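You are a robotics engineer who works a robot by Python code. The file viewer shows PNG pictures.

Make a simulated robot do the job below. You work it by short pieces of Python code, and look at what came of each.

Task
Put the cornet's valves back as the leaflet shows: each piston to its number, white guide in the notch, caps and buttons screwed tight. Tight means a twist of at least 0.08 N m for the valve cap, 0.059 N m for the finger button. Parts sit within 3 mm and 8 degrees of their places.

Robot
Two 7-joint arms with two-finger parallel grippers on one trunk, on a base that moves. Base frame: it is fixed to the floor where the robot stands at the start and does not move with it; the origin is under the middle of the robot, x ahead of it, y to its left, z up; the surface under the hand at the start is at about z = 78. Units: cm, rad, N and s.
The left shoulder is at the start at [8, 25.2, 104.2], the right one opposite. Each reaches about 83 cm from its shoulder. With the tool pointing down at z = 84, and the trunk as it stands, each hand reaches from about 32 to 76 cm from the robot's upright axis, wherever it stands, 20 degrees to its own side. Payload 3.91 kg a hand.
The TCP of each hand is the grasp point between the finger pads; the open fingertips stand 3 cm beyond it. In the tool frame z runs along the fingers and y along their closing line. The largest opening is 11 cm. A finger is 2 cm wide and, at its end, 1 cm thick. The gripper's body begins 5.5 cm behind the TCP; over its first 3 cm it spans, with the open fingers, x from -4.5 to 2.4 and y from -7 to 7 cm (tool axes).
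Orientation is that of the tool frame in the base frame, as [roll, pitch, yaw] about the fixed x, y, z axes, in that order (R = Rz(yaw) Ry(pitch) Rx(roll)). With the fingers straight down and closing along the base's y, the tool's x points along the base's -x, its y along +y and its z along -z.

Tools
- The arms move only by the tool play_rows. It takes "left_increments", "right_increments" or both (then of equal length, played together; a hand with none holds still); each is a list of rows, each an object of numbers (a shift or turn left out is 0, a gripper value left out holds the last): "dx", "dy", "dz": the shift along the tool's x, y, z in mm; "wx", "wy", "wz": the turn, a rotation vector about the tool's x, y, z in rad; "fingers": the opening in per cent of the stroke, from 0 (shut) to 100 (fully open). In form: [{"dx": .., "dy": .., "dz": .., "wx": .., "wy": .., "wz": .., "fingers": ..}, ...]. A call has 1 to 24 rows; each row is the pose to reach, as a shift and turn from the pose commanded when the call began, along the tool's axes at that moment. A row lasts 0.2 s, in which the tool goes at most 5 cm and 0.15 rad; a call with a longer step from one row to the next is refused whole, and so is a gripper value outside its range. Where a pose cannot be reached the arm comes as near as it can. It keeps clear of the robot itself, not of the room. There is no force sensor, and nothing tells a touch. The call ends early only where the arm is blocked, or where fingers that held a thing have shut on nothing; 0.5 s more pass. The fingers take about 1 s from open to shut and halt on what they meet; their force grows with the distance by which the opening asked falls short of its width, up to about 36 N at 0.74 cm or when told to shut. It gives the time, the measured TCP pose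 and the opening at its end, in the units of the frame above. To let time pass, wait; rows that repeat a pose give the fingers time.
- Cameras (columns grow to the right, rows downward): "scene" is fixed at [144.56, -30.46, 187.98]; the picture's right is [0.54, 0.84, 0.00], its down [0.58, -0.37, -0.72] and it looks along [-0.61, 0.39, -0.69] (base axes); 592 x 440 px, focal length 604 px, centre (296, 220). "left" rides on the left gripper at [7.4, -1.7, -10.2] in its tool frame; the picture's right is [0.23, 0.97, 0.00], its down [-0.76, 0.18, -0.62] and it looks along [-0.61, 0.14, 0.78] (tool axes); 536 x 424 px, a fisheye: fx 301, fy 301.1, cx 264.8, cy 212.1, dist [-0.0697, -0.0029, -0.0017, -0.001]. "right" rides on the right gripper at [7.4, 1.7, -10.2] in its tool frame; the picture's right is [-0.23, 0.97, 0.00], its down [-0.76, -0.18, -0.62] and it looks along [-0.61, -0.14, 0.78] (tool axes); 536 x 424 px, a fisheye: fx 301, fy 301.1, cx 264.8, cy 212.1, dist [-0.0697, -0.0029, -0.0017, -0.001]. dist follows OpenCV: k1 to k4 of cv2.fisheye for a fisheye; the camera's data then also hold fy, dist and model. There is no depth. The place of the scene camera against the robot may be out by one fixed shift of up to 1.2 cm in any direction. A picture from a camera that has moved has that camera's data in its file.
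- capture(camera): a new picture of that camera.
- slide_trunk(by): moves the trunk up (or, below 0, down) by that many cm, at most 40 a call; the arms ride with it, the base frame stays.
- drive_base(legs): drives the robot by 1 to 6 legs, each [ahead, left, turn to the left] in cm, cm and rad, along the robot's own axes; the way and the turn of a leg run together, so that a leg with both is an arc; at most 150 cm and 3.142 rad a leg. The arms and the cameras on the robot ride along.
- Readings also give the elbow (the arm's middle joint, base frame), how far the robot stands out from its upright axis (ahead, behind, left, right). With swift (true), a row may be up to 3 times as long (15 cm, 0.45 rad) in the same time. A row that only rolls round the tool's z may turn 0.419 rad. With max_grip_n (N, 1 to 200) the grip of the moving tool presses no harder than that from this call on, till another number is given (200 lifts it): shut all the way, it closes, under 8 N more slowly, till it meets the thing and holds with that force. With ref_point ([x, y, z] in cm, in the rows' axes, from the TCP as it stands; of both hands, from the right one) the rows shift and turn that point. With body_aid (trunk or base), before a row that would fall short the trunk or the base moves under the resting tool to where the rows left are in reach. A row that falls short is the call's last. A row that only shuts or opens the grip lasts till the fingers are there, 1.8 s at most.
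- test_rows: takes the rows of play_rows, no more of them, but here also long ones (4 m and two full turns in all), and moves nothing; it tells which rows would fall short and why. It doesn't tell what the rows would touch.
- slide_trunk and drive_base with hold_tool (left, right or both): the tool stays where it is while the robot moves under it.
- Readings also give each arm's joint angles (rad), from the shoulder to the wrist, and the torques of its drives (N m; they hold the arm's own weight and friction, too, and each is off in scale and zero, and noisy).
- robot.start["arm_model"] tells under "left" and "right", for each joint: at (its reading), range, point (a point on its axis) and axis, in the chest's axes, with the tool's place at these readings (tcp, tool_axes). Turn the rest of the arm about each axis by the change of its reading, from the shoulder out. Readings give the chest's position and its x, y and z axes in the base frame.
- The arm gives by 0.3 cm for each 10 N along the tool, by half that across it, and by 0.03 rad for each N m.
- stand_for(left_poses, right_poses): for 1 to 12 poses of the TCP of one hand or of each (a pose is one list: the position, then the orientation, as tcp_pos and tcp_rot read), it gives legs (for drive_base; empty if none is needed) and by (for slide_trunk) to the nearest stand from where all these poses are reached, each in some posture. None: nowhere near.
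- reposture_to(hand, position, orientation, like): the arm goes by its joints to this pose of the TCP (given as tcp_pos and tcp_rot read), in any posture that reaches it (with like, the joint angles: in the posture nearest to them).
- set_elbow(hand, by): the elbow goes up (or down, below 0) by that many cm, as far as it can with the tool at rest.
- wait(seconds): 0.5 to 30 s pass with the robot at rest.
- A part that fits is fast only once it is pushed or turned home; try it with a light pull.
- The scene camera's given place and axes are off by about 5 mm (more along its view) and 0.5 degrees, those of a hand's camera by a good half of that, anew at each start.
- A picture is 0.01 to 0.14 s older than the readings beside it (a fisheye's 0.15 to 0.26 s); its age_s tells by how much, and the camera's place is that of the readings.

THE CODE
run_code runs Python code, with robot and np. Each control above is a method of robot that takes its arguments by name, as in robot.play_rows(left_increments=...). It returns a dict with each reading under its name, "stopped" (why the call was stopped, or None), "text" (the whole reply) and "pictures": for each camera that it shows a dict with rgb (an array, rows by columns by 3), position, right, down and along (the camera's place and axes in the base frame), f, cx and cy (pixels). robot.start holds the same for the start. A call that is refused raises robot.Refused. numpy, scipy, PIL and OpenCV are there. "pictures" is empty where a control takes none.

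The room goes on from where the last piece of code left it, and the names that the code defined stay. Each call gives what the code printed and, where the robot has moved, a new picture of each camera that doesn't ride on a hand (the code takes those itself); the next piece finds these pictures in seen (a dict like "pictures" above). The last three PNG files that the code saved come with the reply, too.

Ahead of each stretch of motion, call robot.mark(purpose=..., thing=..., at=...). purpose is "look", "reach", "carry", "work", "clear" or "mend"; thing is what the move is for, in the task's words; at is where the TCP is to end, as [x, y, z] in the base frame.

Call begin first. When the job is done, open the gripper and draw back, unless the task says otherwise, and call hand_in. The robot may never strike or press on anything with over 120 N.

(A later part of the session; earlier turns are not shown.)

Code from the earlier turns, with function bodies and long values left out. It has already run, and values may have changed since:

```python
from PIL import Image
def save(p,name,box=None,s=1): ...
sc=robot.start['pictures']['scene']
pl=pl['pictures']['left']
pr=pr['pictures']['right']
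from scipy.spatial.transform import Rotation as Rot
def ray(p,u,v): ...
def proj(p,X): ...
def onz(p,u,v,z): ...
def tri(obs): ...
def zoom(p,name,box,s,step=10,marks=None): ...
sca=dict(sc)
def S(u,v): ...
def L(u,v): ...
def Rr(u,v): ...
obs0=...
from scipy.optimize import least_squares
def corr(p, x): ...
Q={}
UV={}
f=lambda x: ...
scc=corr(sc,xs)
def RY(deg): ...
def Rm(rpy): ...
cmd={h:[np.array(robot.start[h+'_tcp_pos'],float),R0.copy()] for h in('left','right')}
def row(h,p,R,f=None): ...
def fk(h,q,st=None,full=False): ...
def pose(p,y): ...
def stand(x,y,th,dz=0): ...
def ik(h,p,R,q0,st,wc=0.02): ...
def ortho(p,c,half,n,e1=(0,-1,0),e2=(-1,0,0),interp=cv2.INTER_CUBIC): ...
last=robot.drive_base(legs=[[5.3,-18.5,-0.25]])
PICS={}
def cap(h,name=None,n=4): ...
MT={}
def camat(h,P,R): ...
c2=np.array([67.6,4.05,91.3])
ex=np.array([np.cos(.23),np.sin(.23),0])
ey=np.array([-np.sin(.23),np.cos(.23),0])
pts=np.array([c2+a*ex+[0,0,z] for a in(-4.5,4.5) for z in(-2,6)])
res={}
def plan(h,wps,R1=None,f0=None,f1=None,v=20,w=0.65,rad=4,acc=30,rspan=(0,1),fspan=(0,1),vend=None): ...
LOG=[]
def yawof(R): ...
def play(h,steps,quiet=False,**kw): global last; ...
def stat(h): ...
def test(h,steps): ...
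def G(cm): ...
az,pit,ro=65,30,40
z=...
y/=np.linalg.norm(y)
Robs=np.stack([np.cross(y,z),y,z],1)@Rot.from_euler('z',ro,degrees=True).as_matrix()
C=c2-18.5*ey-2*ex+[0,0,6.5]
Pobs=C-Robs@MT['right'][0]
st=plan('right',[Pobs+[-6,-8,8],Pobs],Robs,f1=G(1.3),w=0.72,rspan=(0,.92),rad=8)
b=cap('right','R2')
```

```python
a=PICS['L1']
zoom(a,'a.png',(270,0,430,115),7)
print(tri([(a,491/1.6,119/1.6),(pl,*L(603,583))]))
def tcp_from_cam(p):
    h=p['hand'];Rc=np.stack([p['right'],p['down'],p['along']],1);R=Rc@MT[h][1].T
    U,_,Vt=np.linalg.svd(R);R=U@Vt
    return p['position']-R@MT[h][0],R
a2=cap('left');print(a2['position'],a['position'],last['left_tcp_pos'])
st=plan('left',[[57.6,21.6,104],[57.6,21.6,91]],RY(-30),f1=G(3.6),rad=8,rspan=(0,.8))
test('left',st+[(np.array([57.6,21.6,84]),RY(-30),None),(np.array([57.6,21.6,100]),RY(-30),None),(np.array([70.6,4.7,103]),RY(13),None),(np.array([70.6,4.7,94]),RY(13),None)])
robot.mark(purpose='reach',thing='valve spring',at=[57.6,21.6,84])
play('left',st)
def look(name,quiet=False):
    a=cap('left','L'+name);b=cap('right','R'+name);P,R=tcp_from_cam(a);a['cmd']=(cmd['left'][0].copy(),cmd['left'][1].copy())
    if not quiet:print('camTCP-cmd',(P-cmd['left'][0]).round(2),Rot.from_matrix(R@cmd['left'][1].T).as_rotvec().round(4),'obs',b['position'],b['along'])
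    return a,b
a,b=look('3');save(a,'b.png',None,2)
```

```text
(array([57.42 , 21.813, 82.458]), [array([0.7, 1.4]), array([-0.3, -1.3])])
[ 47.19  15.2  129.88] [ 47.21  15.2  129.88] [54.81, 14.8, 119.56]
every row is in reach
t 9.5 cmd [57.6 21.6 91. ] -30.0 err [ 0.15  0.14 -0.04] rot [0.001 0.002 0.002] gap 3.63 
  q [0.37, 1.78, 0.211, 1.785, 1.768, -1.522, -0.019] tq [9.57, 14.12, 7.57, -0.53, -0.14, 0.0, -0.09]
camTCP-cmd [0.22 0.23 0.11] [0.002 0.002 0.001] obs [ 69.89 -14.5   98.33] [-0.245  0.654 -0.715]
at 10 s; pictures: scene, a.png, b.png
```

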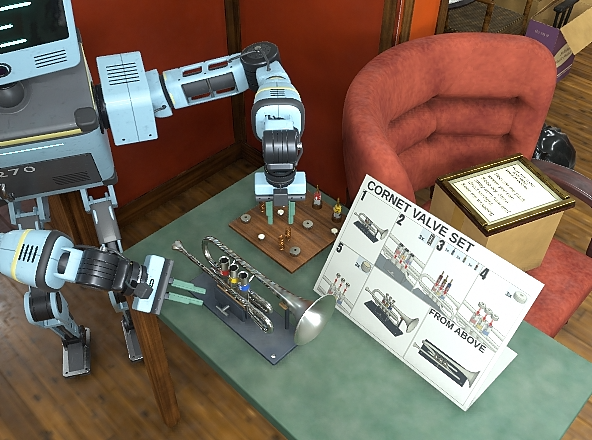

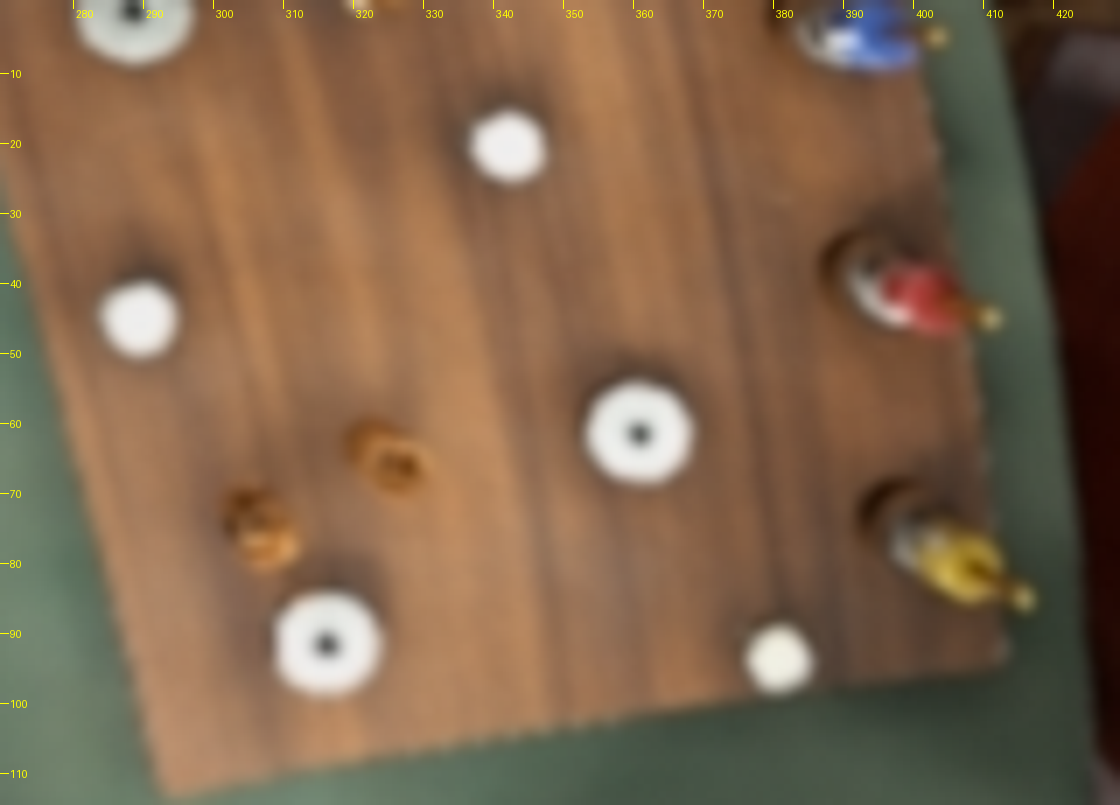

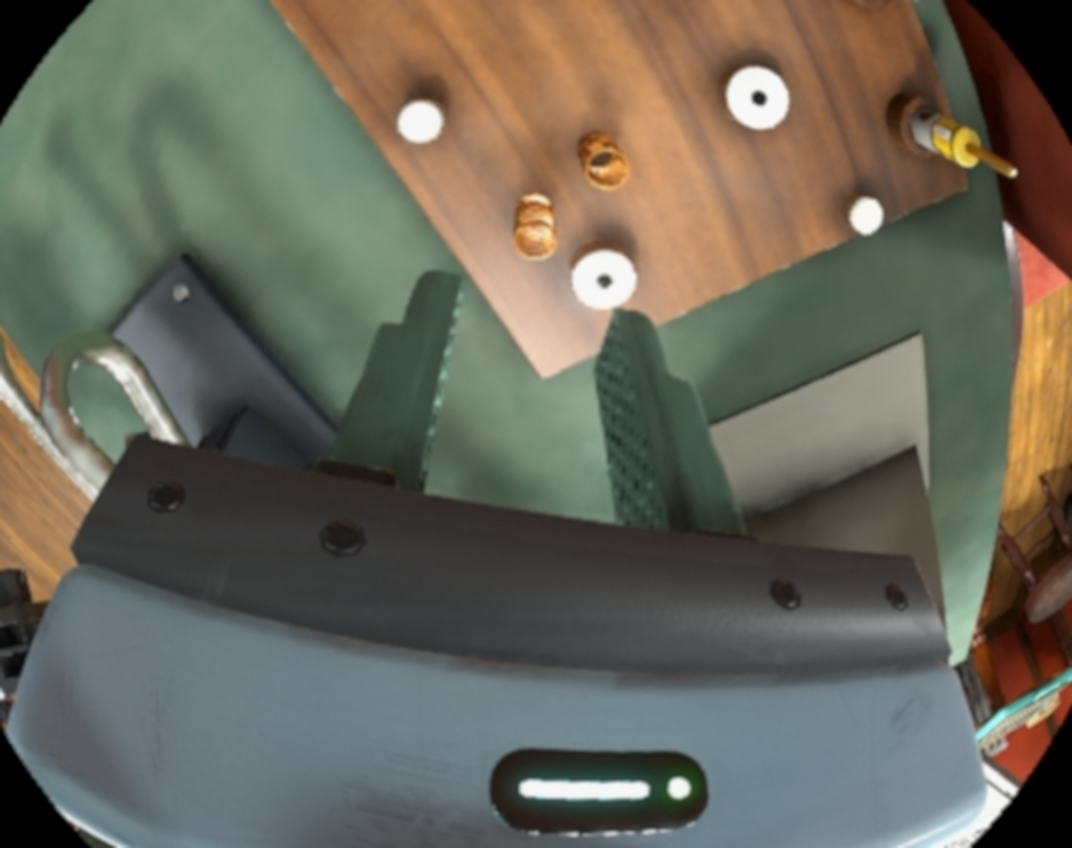

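```python
from scipy import ndimage as ndi
XC={'left':np.zeros(6),'right':np.zeros(6)}
def cc(p): return corr(p,XC[p['hand']])
def blob(p,X,kind):
    # centre of a white disc ('btn') or the dark hole of a cap ('cap'), as a pixel
    q=cc(p);X=np.array(X,float)
    uv=proj(q,X)
    if not(4<uv[0]<532 and 4<uv[1]<260):return None
    n=161;hf=2.0
    for it in range(2):
        o=ortho(q,X,hf,n,(1,0,0),(0,1,0)).astype(float);g=o[...,2]
        yy,xx=(np.mgrid[:n,:n]-n//2)*(2*hf/(n-1));rr=np.hypot(xx,yy)
        hi=np.percentile(g[rr<.9],80)
        if hi<150:return None
        m=ndi.binary_fill_holes(g>(hi+70)/2);lab,k=ndi.label(m);l=lab[n//2,n//2]
        if l==0:return None
        m=lab==l;rad=np.sqrt(m.sum()/np.pi)*2*hf/(n-1);c=np.array([xx[m].mean(),yy[m].mean()])
        if kind=='cap':
            w=np.clip(hi-25-g,0,None)*(np.hypot(xx-c[0],yy-c[1])<.6)
            if w.sum()<1:return None
            c=np.array([(w*xx).sum(),(w*yy).sum()])/w.sum()
        X=X+[c[0],c[1],0]
    return proj(q,X),rad
F={k:Q[k].copy() for k in('capA','capB','btnA','btnB','btnC')};F['capC']=np.array([61.0,23.5,79.9])
OB={}
def detect(nm,keys=None):
    for k in (keys or F):
        if k[:3] not in('cap','btn'):continue
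        r=blob(PICS[nm],F[k],k[:3])
        if r is None:continue
        ok=(1.2<r[1]<1.5) if k[:3]=='cap' else (.8<r[1]<1.05)
        print(nm,k,r[0].round(2),round(r[1],3),(r[0]-proj(cc(PICS[nm]),F[k])).round(2),'' if ok else 'skip')
        if ok:OB[(nm,k)]=r[0]
for nm in('L0','L1','L3','R0','R1'):detect(nm)
def fing(gap): return np.array([[x,s*(gap/2+t),z] for s in(-1,1) for x in(-1,1) for t in(0,1) for z in(3,)]+[[x,s*gap/2,z] for s in(-1,1) for x in(-1,1) for z in(1.5,0,-1.5,-3)])
def tool2w(p,pts):
    P,R=tcp_from_cam(p);return P+np.array(pts)@R.T
zoom(a,'a.png',(150,60,390,275),5,marks=proj(a,tool2w(a,fing(3.6))))
zoom(PICS['R2'],'b.png',(170,130,340,280),6,marks=proj(PICS['R2'],tool2w(PICS['R2'],fing(1.3))))
zoom(seen['scene'],'c.png',(140,170,320,320),6)
```

```text
L0 capA [115.36  56.37] 1.235 [-0.37  0.55] 
L0 capB [170.77 113.46] 1.398 [-0.4   0.95] 
L0 btnA [156.57  73.99] 0.862 [-0.2   0.83] 
L0 btnB [112.46  96.91] 0.895 [-0.29  0.99] 
L0 btnC [189.52 143.99] 0.911 [-0.81  0.61] 
L1 capB [360.93  61.51] 1.305 [ 1.34 -0.63] 
L1 btnA [342.24  20.55] 0.861 [ 1.83 -0.75] 
L1 btnB [289.45  45.23] 0.859 [ 1.73 -1.02] 
L1 btnC [380.85  93.82] 0.834 [ 1.41 -0.35] 
L1 capC [316.26  91.62] 1.328 [ 1.48 -0.75] 
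L3 capB [379.13  48.65] 1.275 [ 4.32 -1.77] 
L3 btnB [209.54  60.79] 0.81 [ 6.29 -3.39] 
L3 btnC [433.1  107.74] 0.85 [ 3.25 -2.08] 
L3 capC [301.9  140.09] 1.382 [ 5.71 -3.13] 
R0 capA [372.4   84.09] 1.33 [ 0.05 -0.51] 
R0 capB [429.89 126.81] 1.312 [-0.06 -0.61] 
R0 btnA [414.73  95.19] 0.876 [ 0.19 -0.4 ] 
R0 btnB [376.06 123.58] 0.844 [-0.11 -0.71] 
R0 btnC [444.49 148.65] 0.877 [-0.06 -0.48] 
R1 capA [479.37  22.93] 1.374 [-0.32 -0.34] 
R1 capB [518.63  58.75] 1.314 [-0.69 -0.32] 
R1 btnA [504.54  32.19] 0.95 [-0.46 -0.34] 
R1 btnB [488.73  56.73] 0.88 [-0.63 -0.6 ] 
R1 btnC [529.88  77.13] 0.859 [-0.7  -0.49] 
R1 capC [506.34  86.39] 1.319 [-0.72 -0.77]
at 10 s; pictures: a.png, b.png, c.png
```

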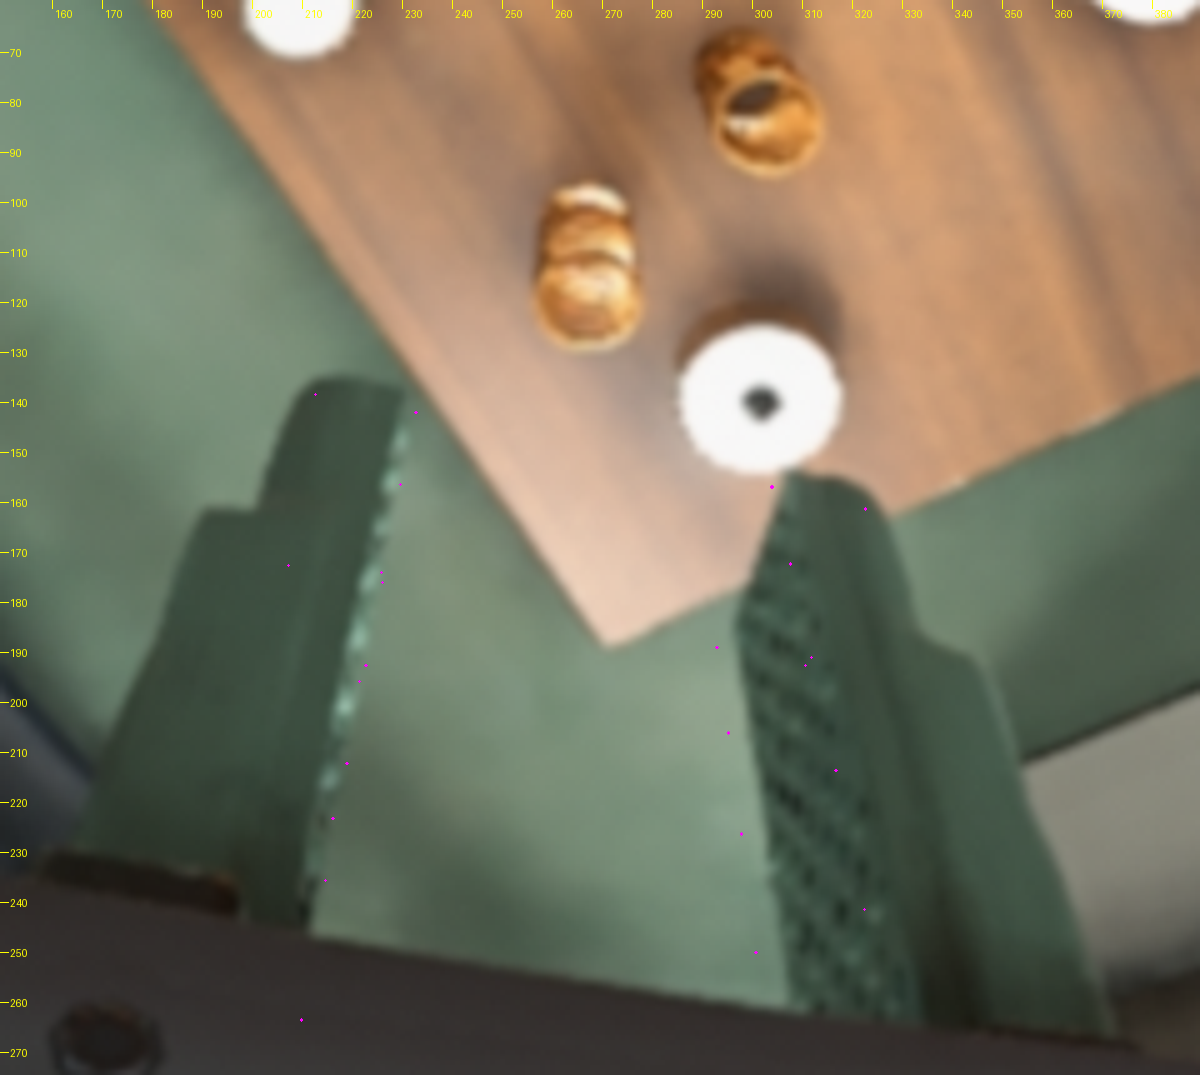

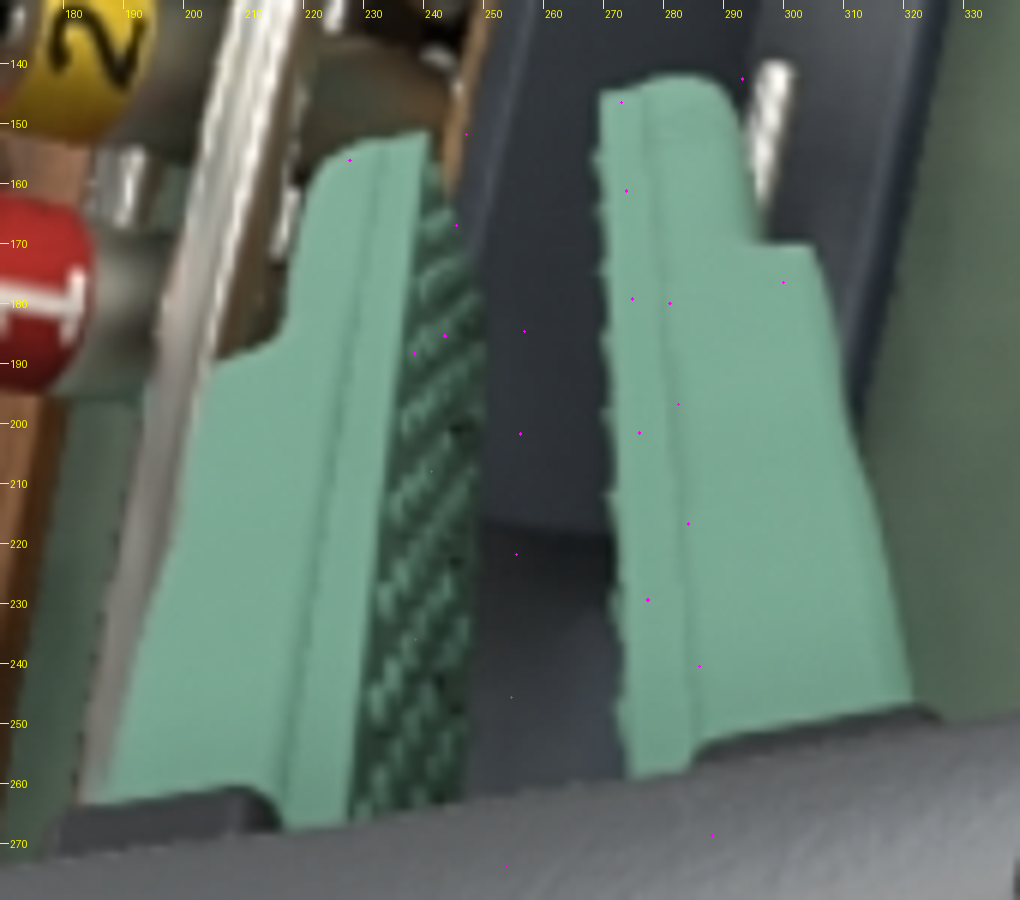

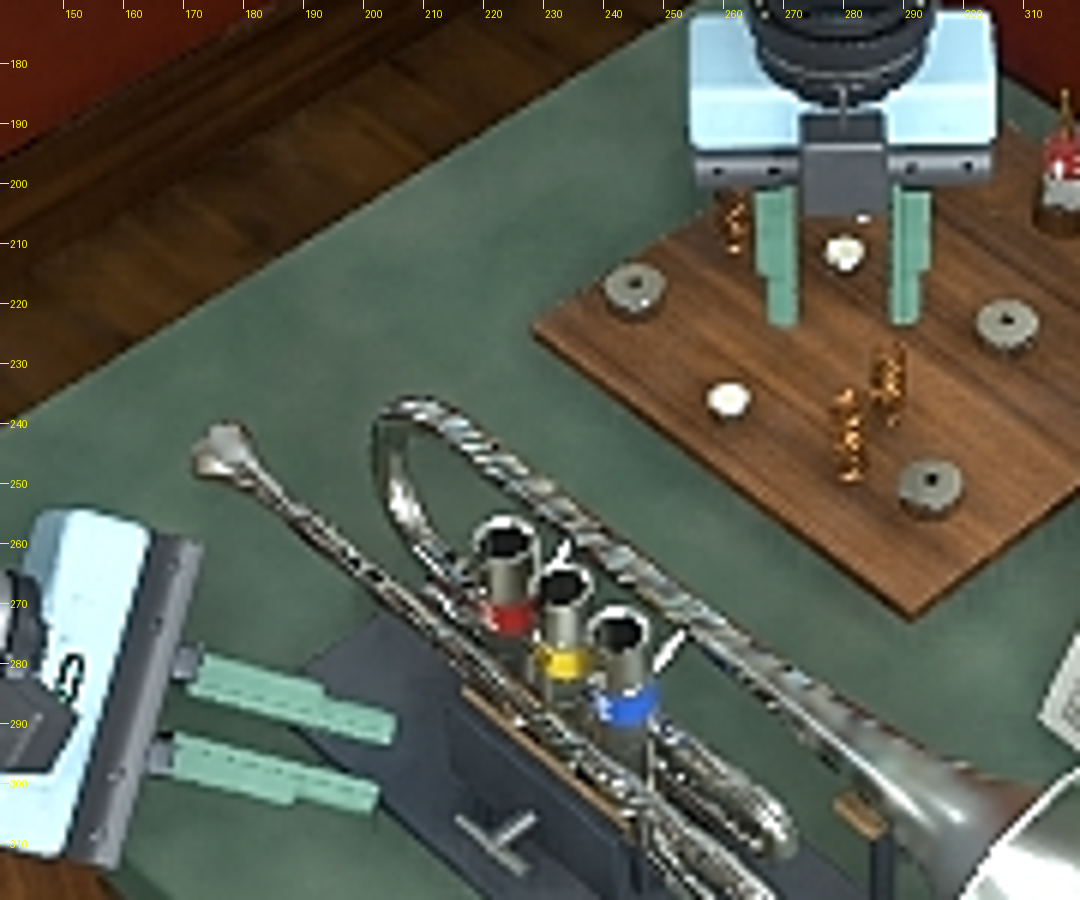

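```python
def tile(ims,name,cols=None):
    ims=[np.array(i) for i in ims];cols=cols or len(ims);H=max(i.shape[0] for i in ims);W=max(i.shape[1] for i in ims)
    rows=(len(ims)+cols-1)//cols;o=np.zeros((H*rows,W*cols,3),np.uint8)
    for k,i in enumerate(ims):o[(k//cols)*H:(k//cols)*H+i.shape[0],(k%cols)*W:(k%cols)*W+i.shape[1]]=i
    Image.fromarray(o).save(name)
def Z(p,u,v,r=15,s=16,marks=None):return zoom(p,None,(int(u)-r,int(v)-r,int(u)+r,int(v)+r),s,5,marks)
tile([Z(PICS['L0'],155,128),Z(PICS['L0'],372,173),Z(PICS['L1'],372,173),Z(a,229,138),Z(a,307,155),Z(PICS['L0'],360,195)],'a.png',3)
b=PICS['R2']
tile([Z(b,*proj(b,Q[k]),r=20,s=12) for k in('blueTip','redTip','yelTip','c1','c2','c3')],'b.png',3)
tile([Z(PICS['L1'],*proj(PICS['L1'],Q[k])) for k in('c1','c2','c3')]+[Z(PICS['R1'],*proj(PICS['R1'],Q['c2']),r=20,s=12),Z(a,507,87),Z(a,90,146)],'c.png',3)
```

```text
at 10 s; pictures: a.png, b.png, c.png
```

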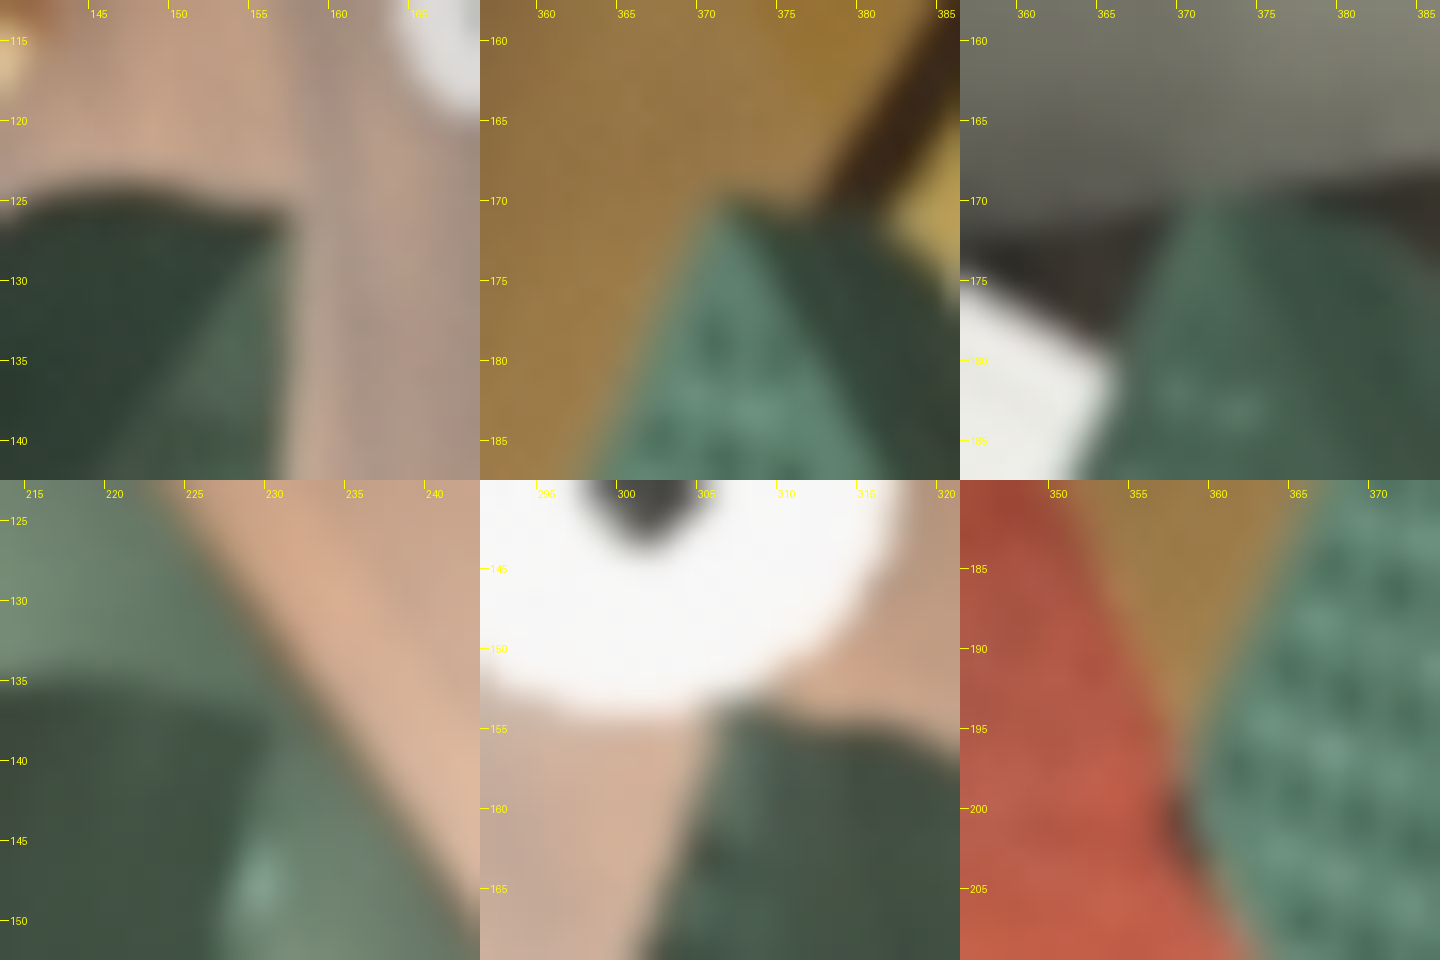

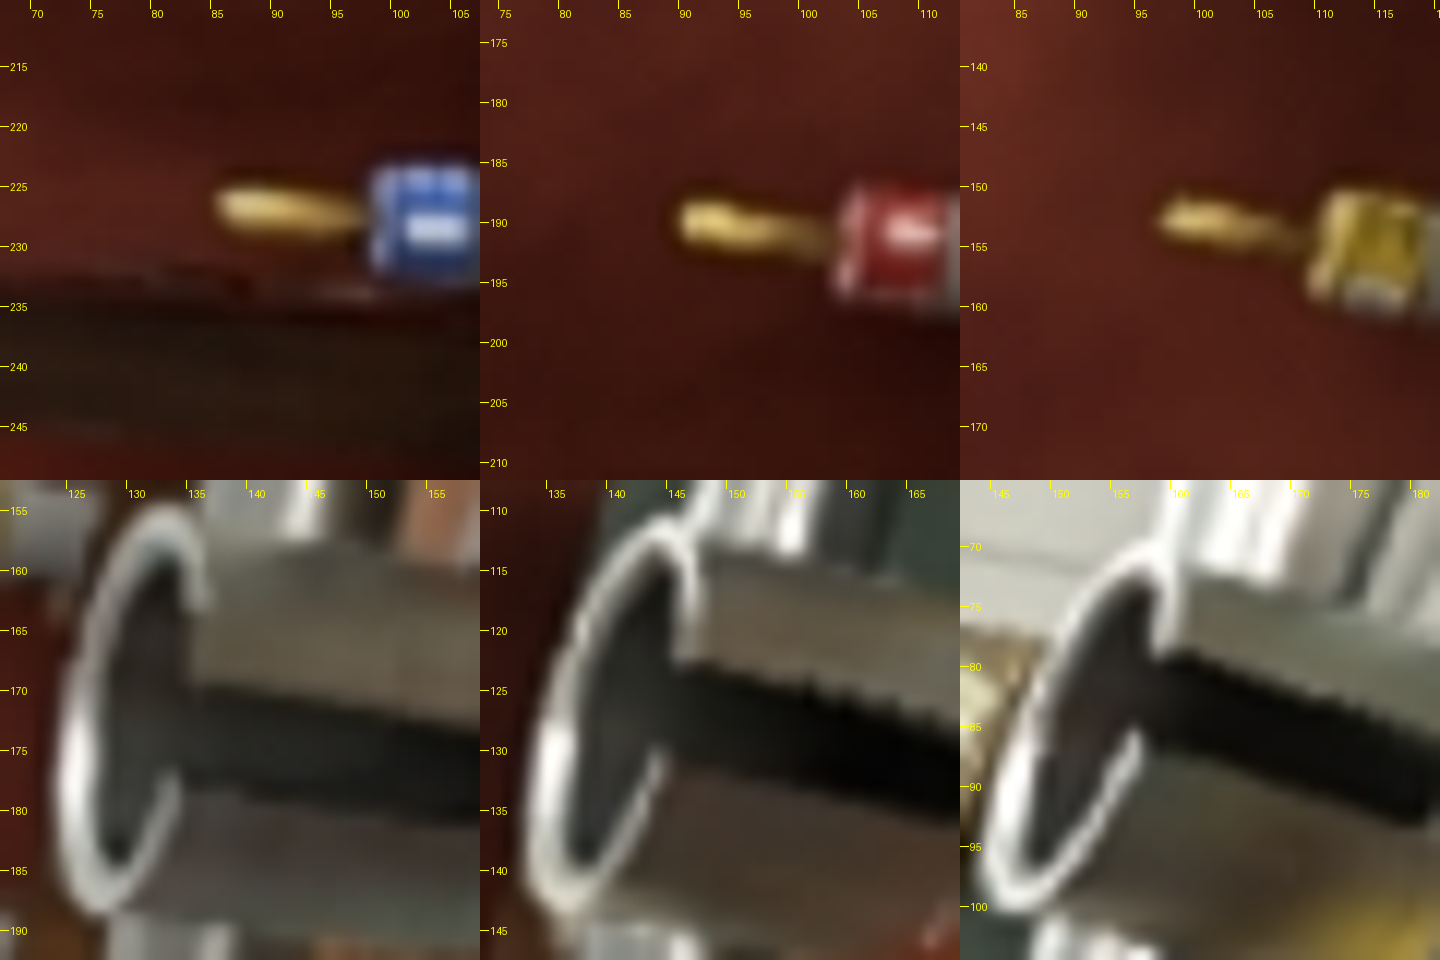

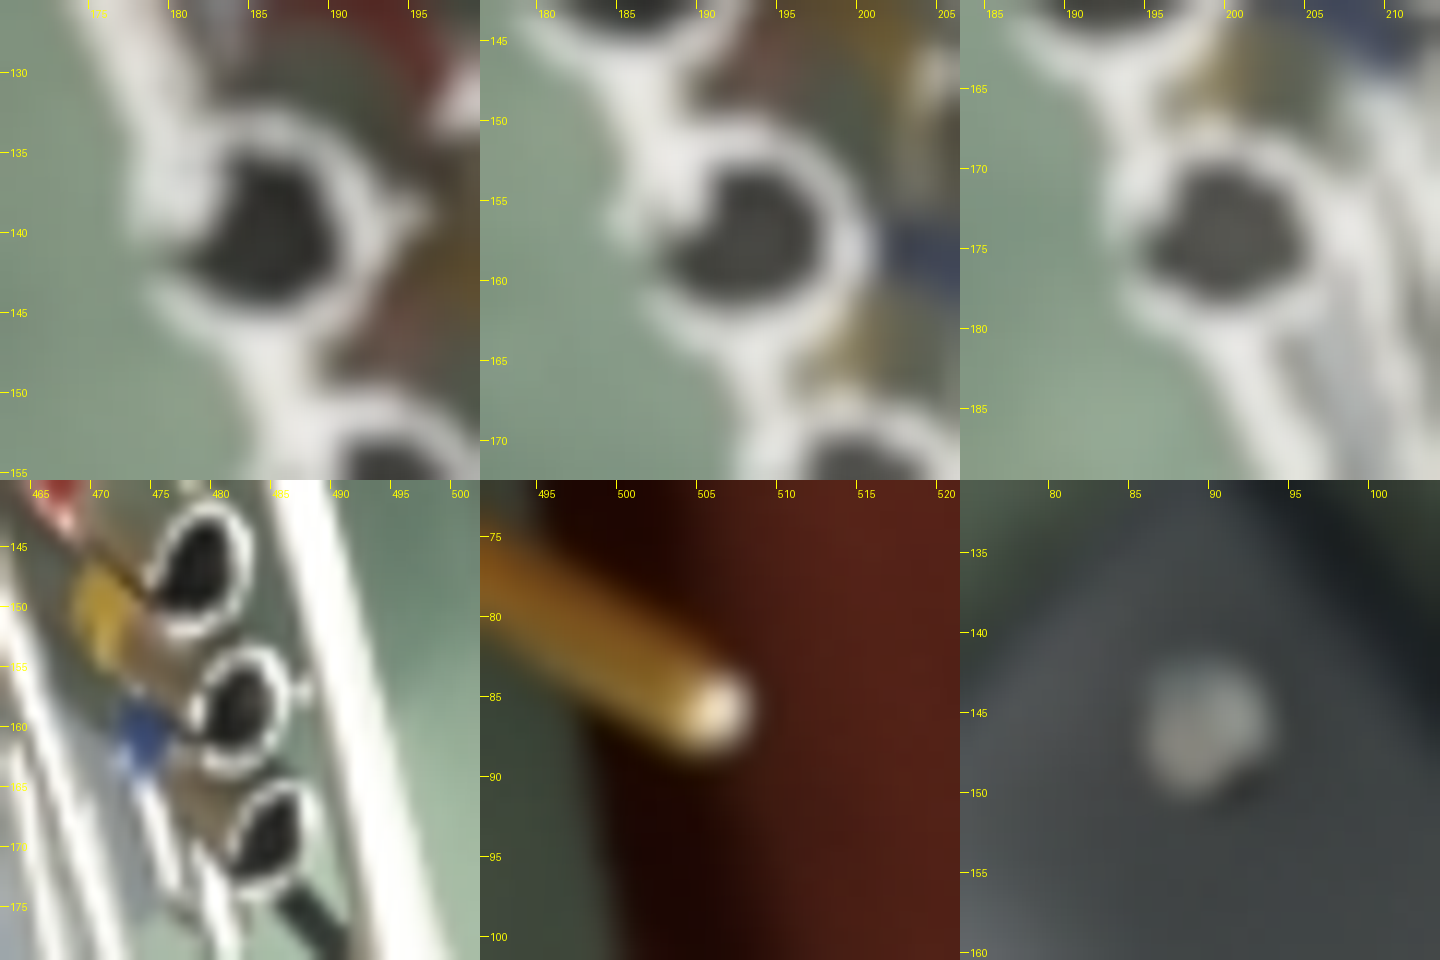

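```python
SIG={}
def ob(nm,k,u,v,s=0.4):
    OB[(nm,k)]=np.array([u,v]);SIG[(nm,k)]=s
for k in('c1','c2','c3','redTip','yelTip','blueTip'):
    F[k]=Q[k].copy()
    if k!='blueTip':ob('L0',k,*L(*obs0[k][1]),.6)
    ob('R0',k,*Rr(*obs0[k][2]),.6)
ob('L1','c1',185.6,139.9);ob('L1','c2',192.9,157.3);ob('L1','c3',200,174.3)
ob('R1','c1',479.2,146.8);ob('R1','c2',482.5,158.6);ob('R1','c3',485,169.4)
ob('R2','c1',130.3,171.6);ob('R2','c2',141,127.2);ob('R2','c3',152.7,85)
ob('R2','blueTip',85.8,226.4);ob('R2','redTip',90.3,189.6);ob('R2','yelTip',97.4,152.5)
ob('L1','blueTip',403.4,4.7);ob('L1','redTip',411,44.9);ob('L1','yelTip',415.8,85);ob('L3','yelTip',506.3,85.8)
FO=[('L0',-1,11.,1,157.9,125.3),('L0',1,11.,1,370.8,169.2),('L3',-1,3.6,1,231,137.2),('L3',1,3.6,1,306.3,152.8),('L0',1,11.,-1,358.5,198),('L3',1,3.6,-1,296.3,185),
    ('R2',-1,1.3,1,240.8,151),('R2',1,1.3,1,269.5,144.6)]
PD={}
def BA(verbose=True):
    global FP
    ks=sorted({k for _,k in OB});ns=sorted({n for n,_ in OB})
    def un(x):
        return {'left':x[:6],'right':x[6:12]},x[12:15],{k:x[15+3*i:18+3*i] for i,k in enumerate(ks)},{n:x[15+3*len(ks)+6*i:21+3*len(ks)+6*i] for i,n in enumerate(ns)}
    def f(x):
        xc,fp,P,pd=un(x);cams={n:corr(PICS[n],xc[PICS[n]['hand']]+pd[n]) for n in ns}
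        r=[(proj(cams[n],P[k])-uv)/SIG.get((n,k),.25 if k[:3]=='cap' else .4) for (n,k),uv in OB.items()]
        for n,s,g,sx,u,v in FO:
            p=PICS[n];r.append((proj(corr(p,xc[p['hand']]),tool2w(p,[[sx*(1+fp[0]),s*(g/2+fp[1]),3+fp[2]]]))-[u,v])/(.4 if sx>0 else 1.))
        for h in xc:r+=[xc[h][:3]/.006,xc[h][3:]/.3]
        r.append(fp/[.05,.1,.08])
        for n in ns:r+=[pd[n][:3]/.0012,pd[n][3:]/(.1 if n not in('L0','R0') else .15)]
        return np.concatenate(r)
    x0=np.r_[XC['left'],XC['right'],0,0,0,np.concatenate([F[k] for k in ks]),np.concatenate([PD.get(n,np.zeros(6)) for n in ns])]
    r=least_squares(f,x0,loss='soft_l1',f_scale=2,x_scale='jac');xc,FP,P,pd=un(r.x);XC.update(xc);F.update(P);PD.update(pd)
    sd=np.sqrt(np.diag(np.linalg.inv(r.jac.T@r.jac)))
    print('cost',round(r.cost,1),len(r.fun),'XC',{h:v.round(4).tolist() for h,v in XC.items()},'sd',sd[:6].round(4).tolist(),'fp',FP)
    if verbose:
        for i,k in enumerate(ks):print(k,F[k].round(2),sd[15+3*i:18+3*i].round(2))
        for n in ns:print(n,pd[n].round(3))
    for i,key in enumerate(OB):
        if np.abs(r.fun[2*i:2*i+2]).max()>2.5:print('out',key,r.fun[2*i:2*i+2])
    print('fing',r.fun[2*len(OB):2*len(OB)+2*len(FO)].round(1))
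def cn(n): return corr(PICS[n],XC[PICS[n]['hand']]+PD.get(n,0))
BA()
for z in(82,82.4):print('sprC',onz(cn('L3'),267.2,119.8,z),onz(cn('L1'),307.8,77,z),'sprB',onz(cn('L3'),303.3,84.5,z),onz(cn('L1'),326.3,66,z))
```

```text
cost 16.9 171 XC {'left': [-0.0004, 0.0027, 0.0035, -0.071, 0.2093, 0.1814], 'right': [-0.0052, 0.0066, 0.0013, 0.1532, 0.0264, -0.0241]} sd [0.0031, 0.0026, 0.0019, 0.0429, 0.0684, 0.0786] fp [-0.018  0.083 -0.022]
blueTip [43.03 36.13 86.5 ] [0.11 0.14 0.18]
btnA [47.72 27.92 80.16] [0.1  0.1  0.18]
btnB [52.86 19.24 80.1 ] [0.1  0.08 0.16]
btnC [60.58 35.72 80.21] [0.12 0.12 0.18]
c1 [64.58  3.68 91.51] [0.08 0.08 0.11]
c2 [67.52  4.38 91.48] [0.08 0.09 0.11]
c3 [70.44  5.06 91.51] [0.09 0.09 0.11]
capA [44.79 19.16 80.12] [0.1  0.09 0.16]
capB [54.94 31.47 80.19] [0.1  0.1  0.16]
capC [61.13 23.89 80.08] [0.11 0.09 0.17]
redTip [49.83 37.74 86.51] [0.1  0.11 0.16]
yelTip [56.63 39.3  86.49] [0.1  0.12 0.14]
L0 [ 0.    -0.     0.001  0.083 -0.068 -0.057]
L1 [ 0.     0.    -0.001  0.033 -0.034  0.104]
L3 [-0.     0.     0.    -0.036  0.121 -0.185]
R0 [ 0.    -0.001  0.001 -0.057 -0.053  0.112]
R1 [ 0.     0.001 -0.     0.012 -0.01  -0.062]
R2 [-0.     0.001 -0.     0.096 -0.031  0.016]
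fing [ 0.3  0.6  0.5 -0.3  0.  -0.1 -0.1 -0.1 -1.1 -0.  -1.  -0.2 -0.5 -0.3
  0.4  0.4]
sprC [58.    21.963 82.   ] [58.059 22.057 82.   ] sprB [56.153 25.01  82.   ] [55.987 25.038 82.   ]
sprC [57.853 22.002 82.4  ] [57.971 22.    82.4  ] sprB [56.044 24.987 82.4  ] [55.916 24.955 82.4  ]
at 10 s; pictures: none, as the robot has not moved
```

```python
def circ(c,r,n=24):
    t=np.linspace(0,2*np.pi,n,endpoint=False);return np.array(c,float)+r*np.stack([np.cos(t),np.sin(t),0*t],1)
def tool_est(n): return tcp_from_cam(corr(PICS[n],PD.get(n,np.zeros(6))))
print(tool_est('L3')[0],cmd['left'][0],last['left_tcp_pos'],fk('left',last['left_joint angles'])[0])
q=cn('L3')
print('board corner',tri([(q,271,189.5),(cn('L1'),293,113.5)]),tri([(q,484,94.3),(cn('L1'),413.5,94),(cn('L0'),229.5,146.7)]))
sC=np.array([57.85,22.0]);sB=np.array([56.04,24.99])
m=np.vstack([circ([*s,z],.68) for s in(sC,sB) for z in(78.8,82.4)])
zoom(q,'a.png',(245,55,325,140),12,marks=proj(q,m))
f=lambda x:np.r_[np.concatenate([proj(corr(sc,x),F[k])-UV[k] for k in F if k in UV]),x[:3]/0.01*.4,x[3:]/1.0*.4]
UV.update(capA=(245.3,216.7),capB=(307.3,222.8),capC=(294.7,249.3),btnA=(280.3,211.3),btnB=(261,235.8),btnC=(333.8,230),c1=(223.8,259.6),c2=(233,267.2),c3=(242.6,274.8),blueTip=(298,171.8),redTip=(317,184.7),yelTip=(338,197.7))
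r=least_squares(f,np.zeros(6));xs=r.x;print(xs,np.abs(r.fun).max());scc=corr(sca,xs)
zoom(scc,'b.png',(250,190,305,260),14,marks=proj(scc,m))
```

```text
[57.794 21.806 91.335] [57.6 21.6 91. ] [57.75, 21.74, 90.96] [57.777 21.668 90.976]
board corner (array([65.766, 20.037, 78.854]), [array([-0.1, -0.1]), array([0., 0.])]) (array([60.237, 43.169, 79.066]), [array([ 0.7, -0.9]), array([-0.5,  0.5]), array([ 0. , -0.1])])
[-0.007  0.005 -0.013  0.467  0.64  -0.289] 0.5369100304858004
at 10 s; pictures: a.png, b.png
```

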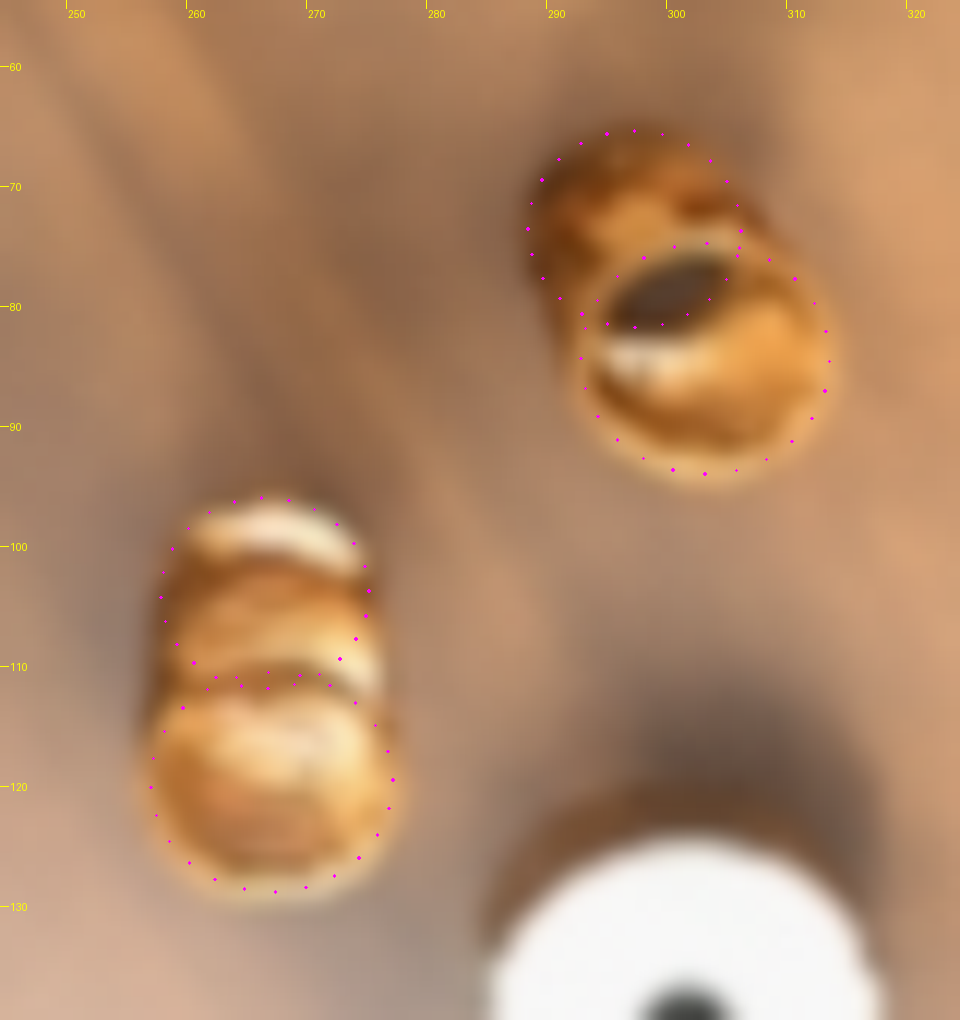

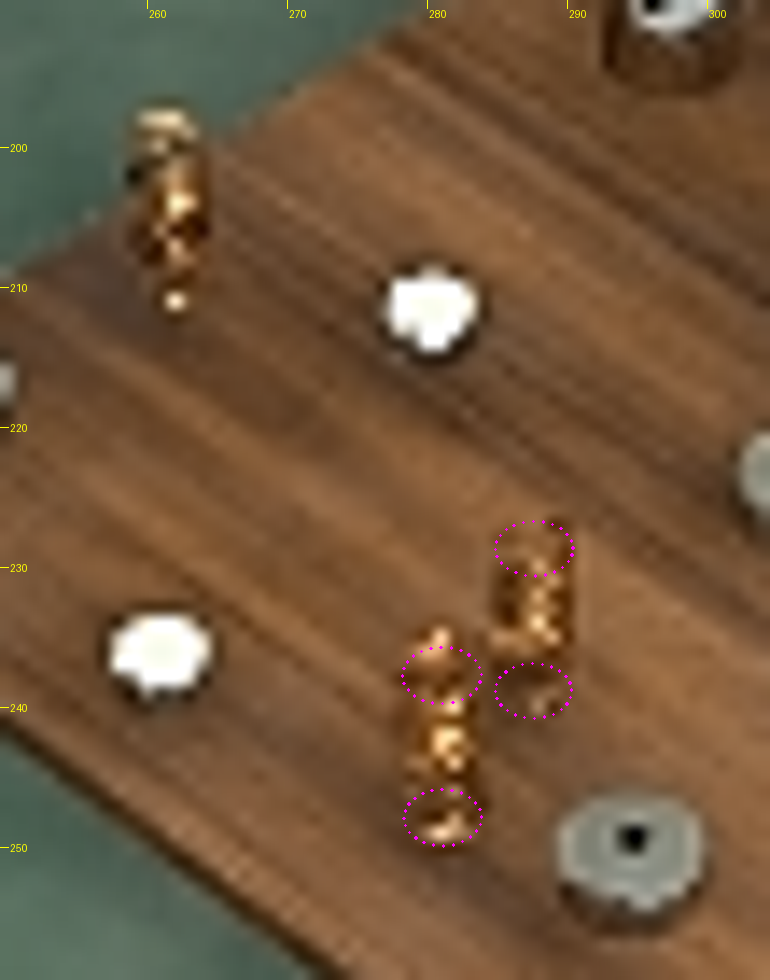

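```python
OFF=np.array([.2,.2,.33])
play('left',plan('left',[np.array([57.85,22.0,84.25])-OFF],f1=G(2.8),v=10,acc=20),max_grip_n=8)
a,b=look('4');detect('L4');BA(False);print(tool_est('L4')[0],tool_est('L4')[0]-cmd['left'][0],fk('left',last['left_joint angles'])[0])
q=cn('L4');m=np.vstack([circ([*s,z],.7) for s in(sC,sB) for z in(78.85,82.55)])
zoom(q,'a.png',(190,80,350,240),6,marks=proj(q,m))
P,R=tool_est('L4')
zoom(q,'b.png',(220,110,320,210),10,marks=proj(q,np.vstack([P+circ([0,0,z],.7)@R.T for z in(1.7,5.4)])))
```

```text
t 11.0 cmd [57.65 21.8  83.92] -30.0 err [-0.1  -0.21 -0.14] rot [0.001 0.002 0.002] gap 2.7 
  q [0.22, 1.752, 0.178, 1.801, 1.695, -1.349, -0.007] tq [9.55, 13.09, 7.51, 0.1, -0.16, 0.02, -0.14]
camTCP-cmd [ 0.08 -0.01 -0.04] [0.001 0.004 0.002] obs [ 69.89 -14.51  98.33] [-0.245  0.654 -0.715]
L4 capB [425.58  70.73] 1.238 [-2.86 -0.85] 
L4 btnB [184.71  85.98] 0.792 [-0.17 -0.26] skip
L4 btnC [480.26 148.9 ] 0.819 [-2.49 -1.65] 
cost 18.2 181 XC {'left': [0.0001, 0.0026, 0.0034, -0.0697, 0.225, 0.1721], 'right': [-0.0051, 0.0065, 0.0007, 0.1555, 0.0266, 0.0083]} sd [0.0029, 0.0025, 0.0018, 0.0409, 0.0643, 0.0788] fp [-0.018  0.082 -0.034]
fing [ 0.4  0.6  0.5 -0.3  0.  -0.1 -0.2 -0.1 -1.1  0.  -1.  -0.2 -0.6 -0.3
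  0.5  0.4]
[57.744 21.855 83.971] [0.094 0.055 0.051] [57.731 21.732 83.817]
at 11 s; pictures: scene, a.png, b.png
```

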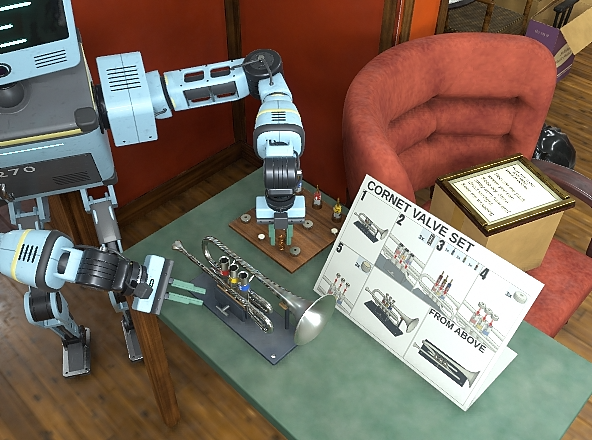

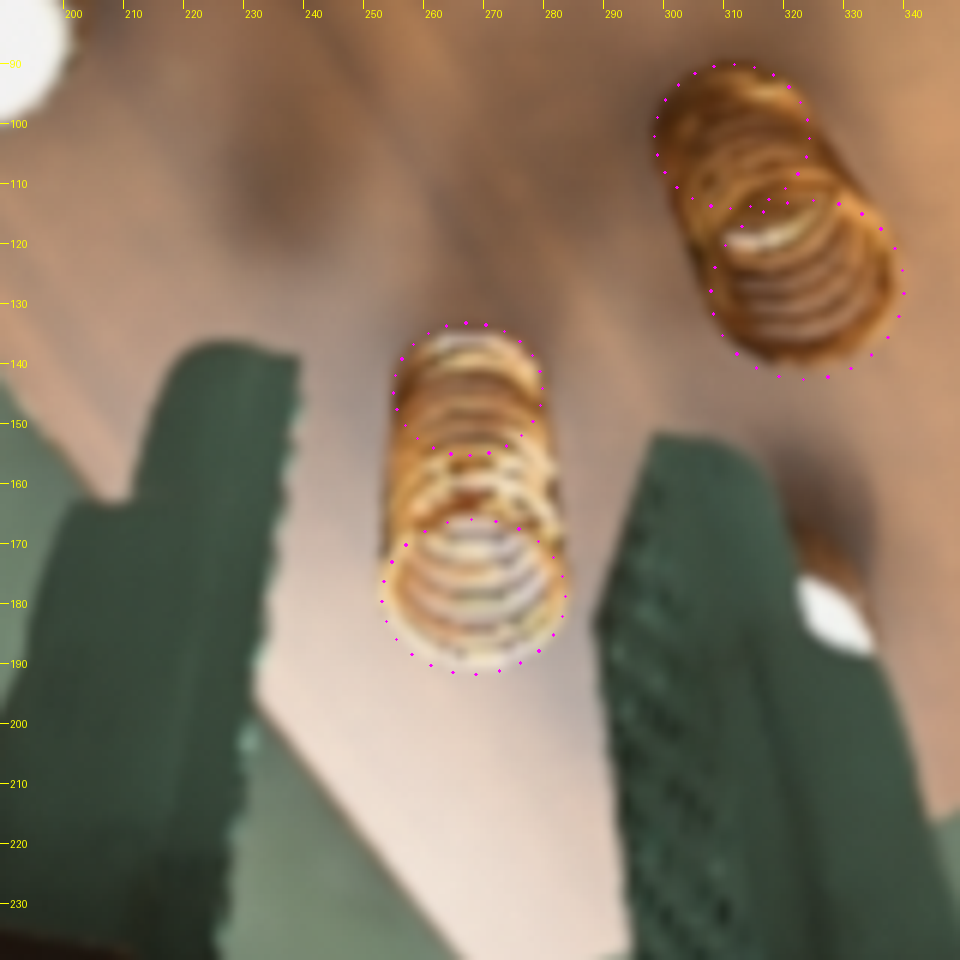

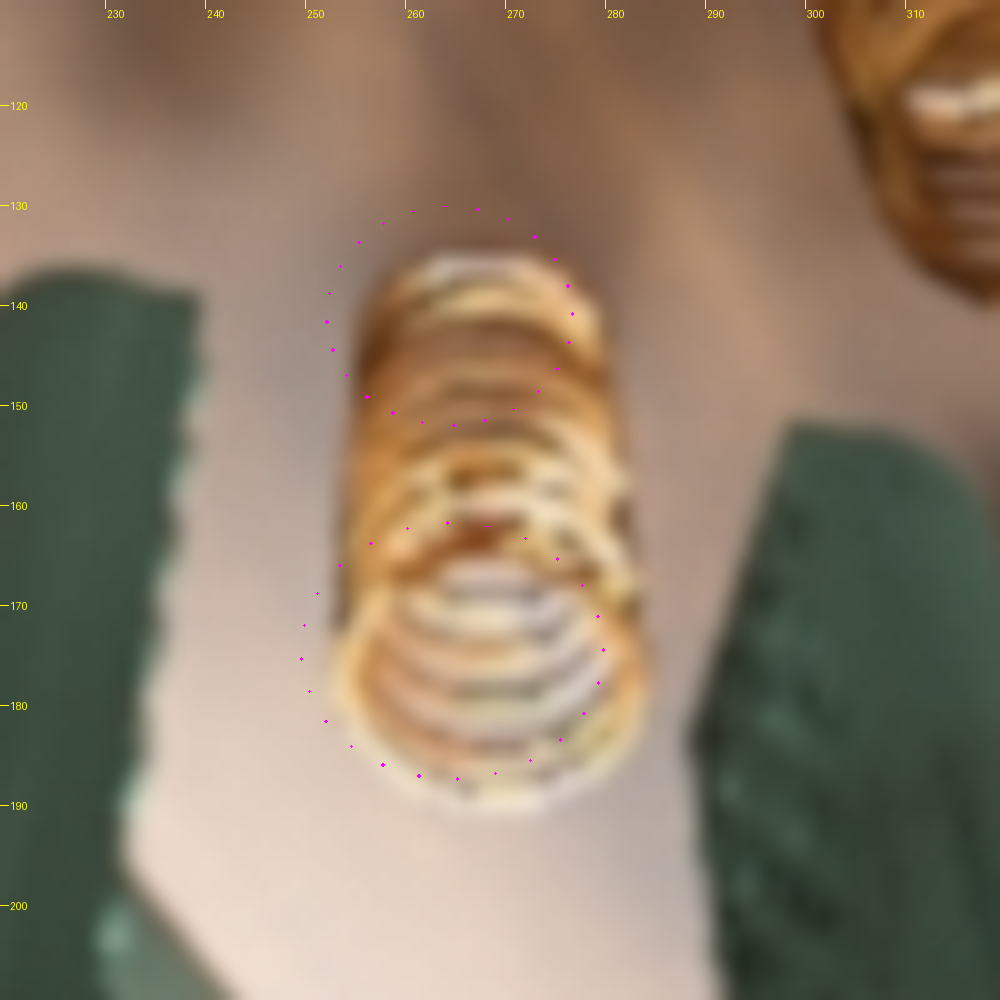

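```python
def chestavg():
    ls=[l[3] for l in LOG]
    A=np.mean([l['chest axes'] for l in ls],0);U,_,Vt=np.linalg.svd(A)
    return {'chest axes':U@Vt,'chest position':np.mean([l['chest position'] for l in ls],0)}
def grip(d=(0,0,0),pre=None,**kw):
    p=cmd['left'][0]+np.array(d);R=cmd['left'][1]
    play('left',([(p,R,pre)] if np.any(d) else [])+[(p,R,0)],**kw)
grip((.07,.12,.1))
a,b=look('5');zoom(a,'a.png',(190,80,350,240),6)
for l in LOG:print(l[3]['chest position'],l[3]['chest axes'][0],l[3]['robot x, y, heading'],l[3]['right_tcp_pos'],l[3]['right_joint angles'],fk('left',l[3]['left_joint angles'],chestavg())[0])
```

```text
t 12.5 cmd [57.72 21.92 84.02] -30.0 err [-0.12 -0.1  -0.05] rot [0.001 0.002 0.002] gap 1.39 
  q [0.22, 1.752, 0.178, 1.794, 1.696, -1.351, -0.014] tq [8.84, 14.1, 7.21, -0.53, -0.07, -0.01, -0.14]
camTCP-cmd [ 0.03  0.15 -0.11] [0.002 0.003 0.002] obs [ 69.89 -14.51  98.32] [-0.245  0.654 -0.715]
[9.26, -20.45, 105.28] [0.8088, -0.2066, -0.5506] [2.76, -18.59, -0.252] [67.22, -6.02, 89.16] [2.075, -0.264, -1.648, 0.826, -1.052, 0.511, 0.068] [ 54.912  14.876 119.454]
[9.26, -20.43, 105.28] [0.8088, -0.2067, -0.5506] [2.76, -18.59, -0.252] [67.22, -6.02, 89.16] [2.075, -0.262, -1.649, 0.829, -1.052, 0.51, 0.07] [57.779 21.659 90.978]
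[9.27, -20.44, 105.28] [0.8087, -0.2066, -0.5507] [2.76, -18.59, -0.252] [67.23, -6.03, 89.16] [2.075, -0.262, -1.649, 0.829, -1.052, 0.51, 0.07] [57.726 21.73  83.818]
[9.26, -20.44, 105.28] [0.8088, -0.2066, -0.5507] [2.76, -18.59, -0.252] [67.22, -6.03, 89.15] [2.075, -0.262, -1.649, 0.829, -1.052, 0.51, 0.07] [57.805 21.942 83.849]
at 13 s; pictures: scene, a.png
```

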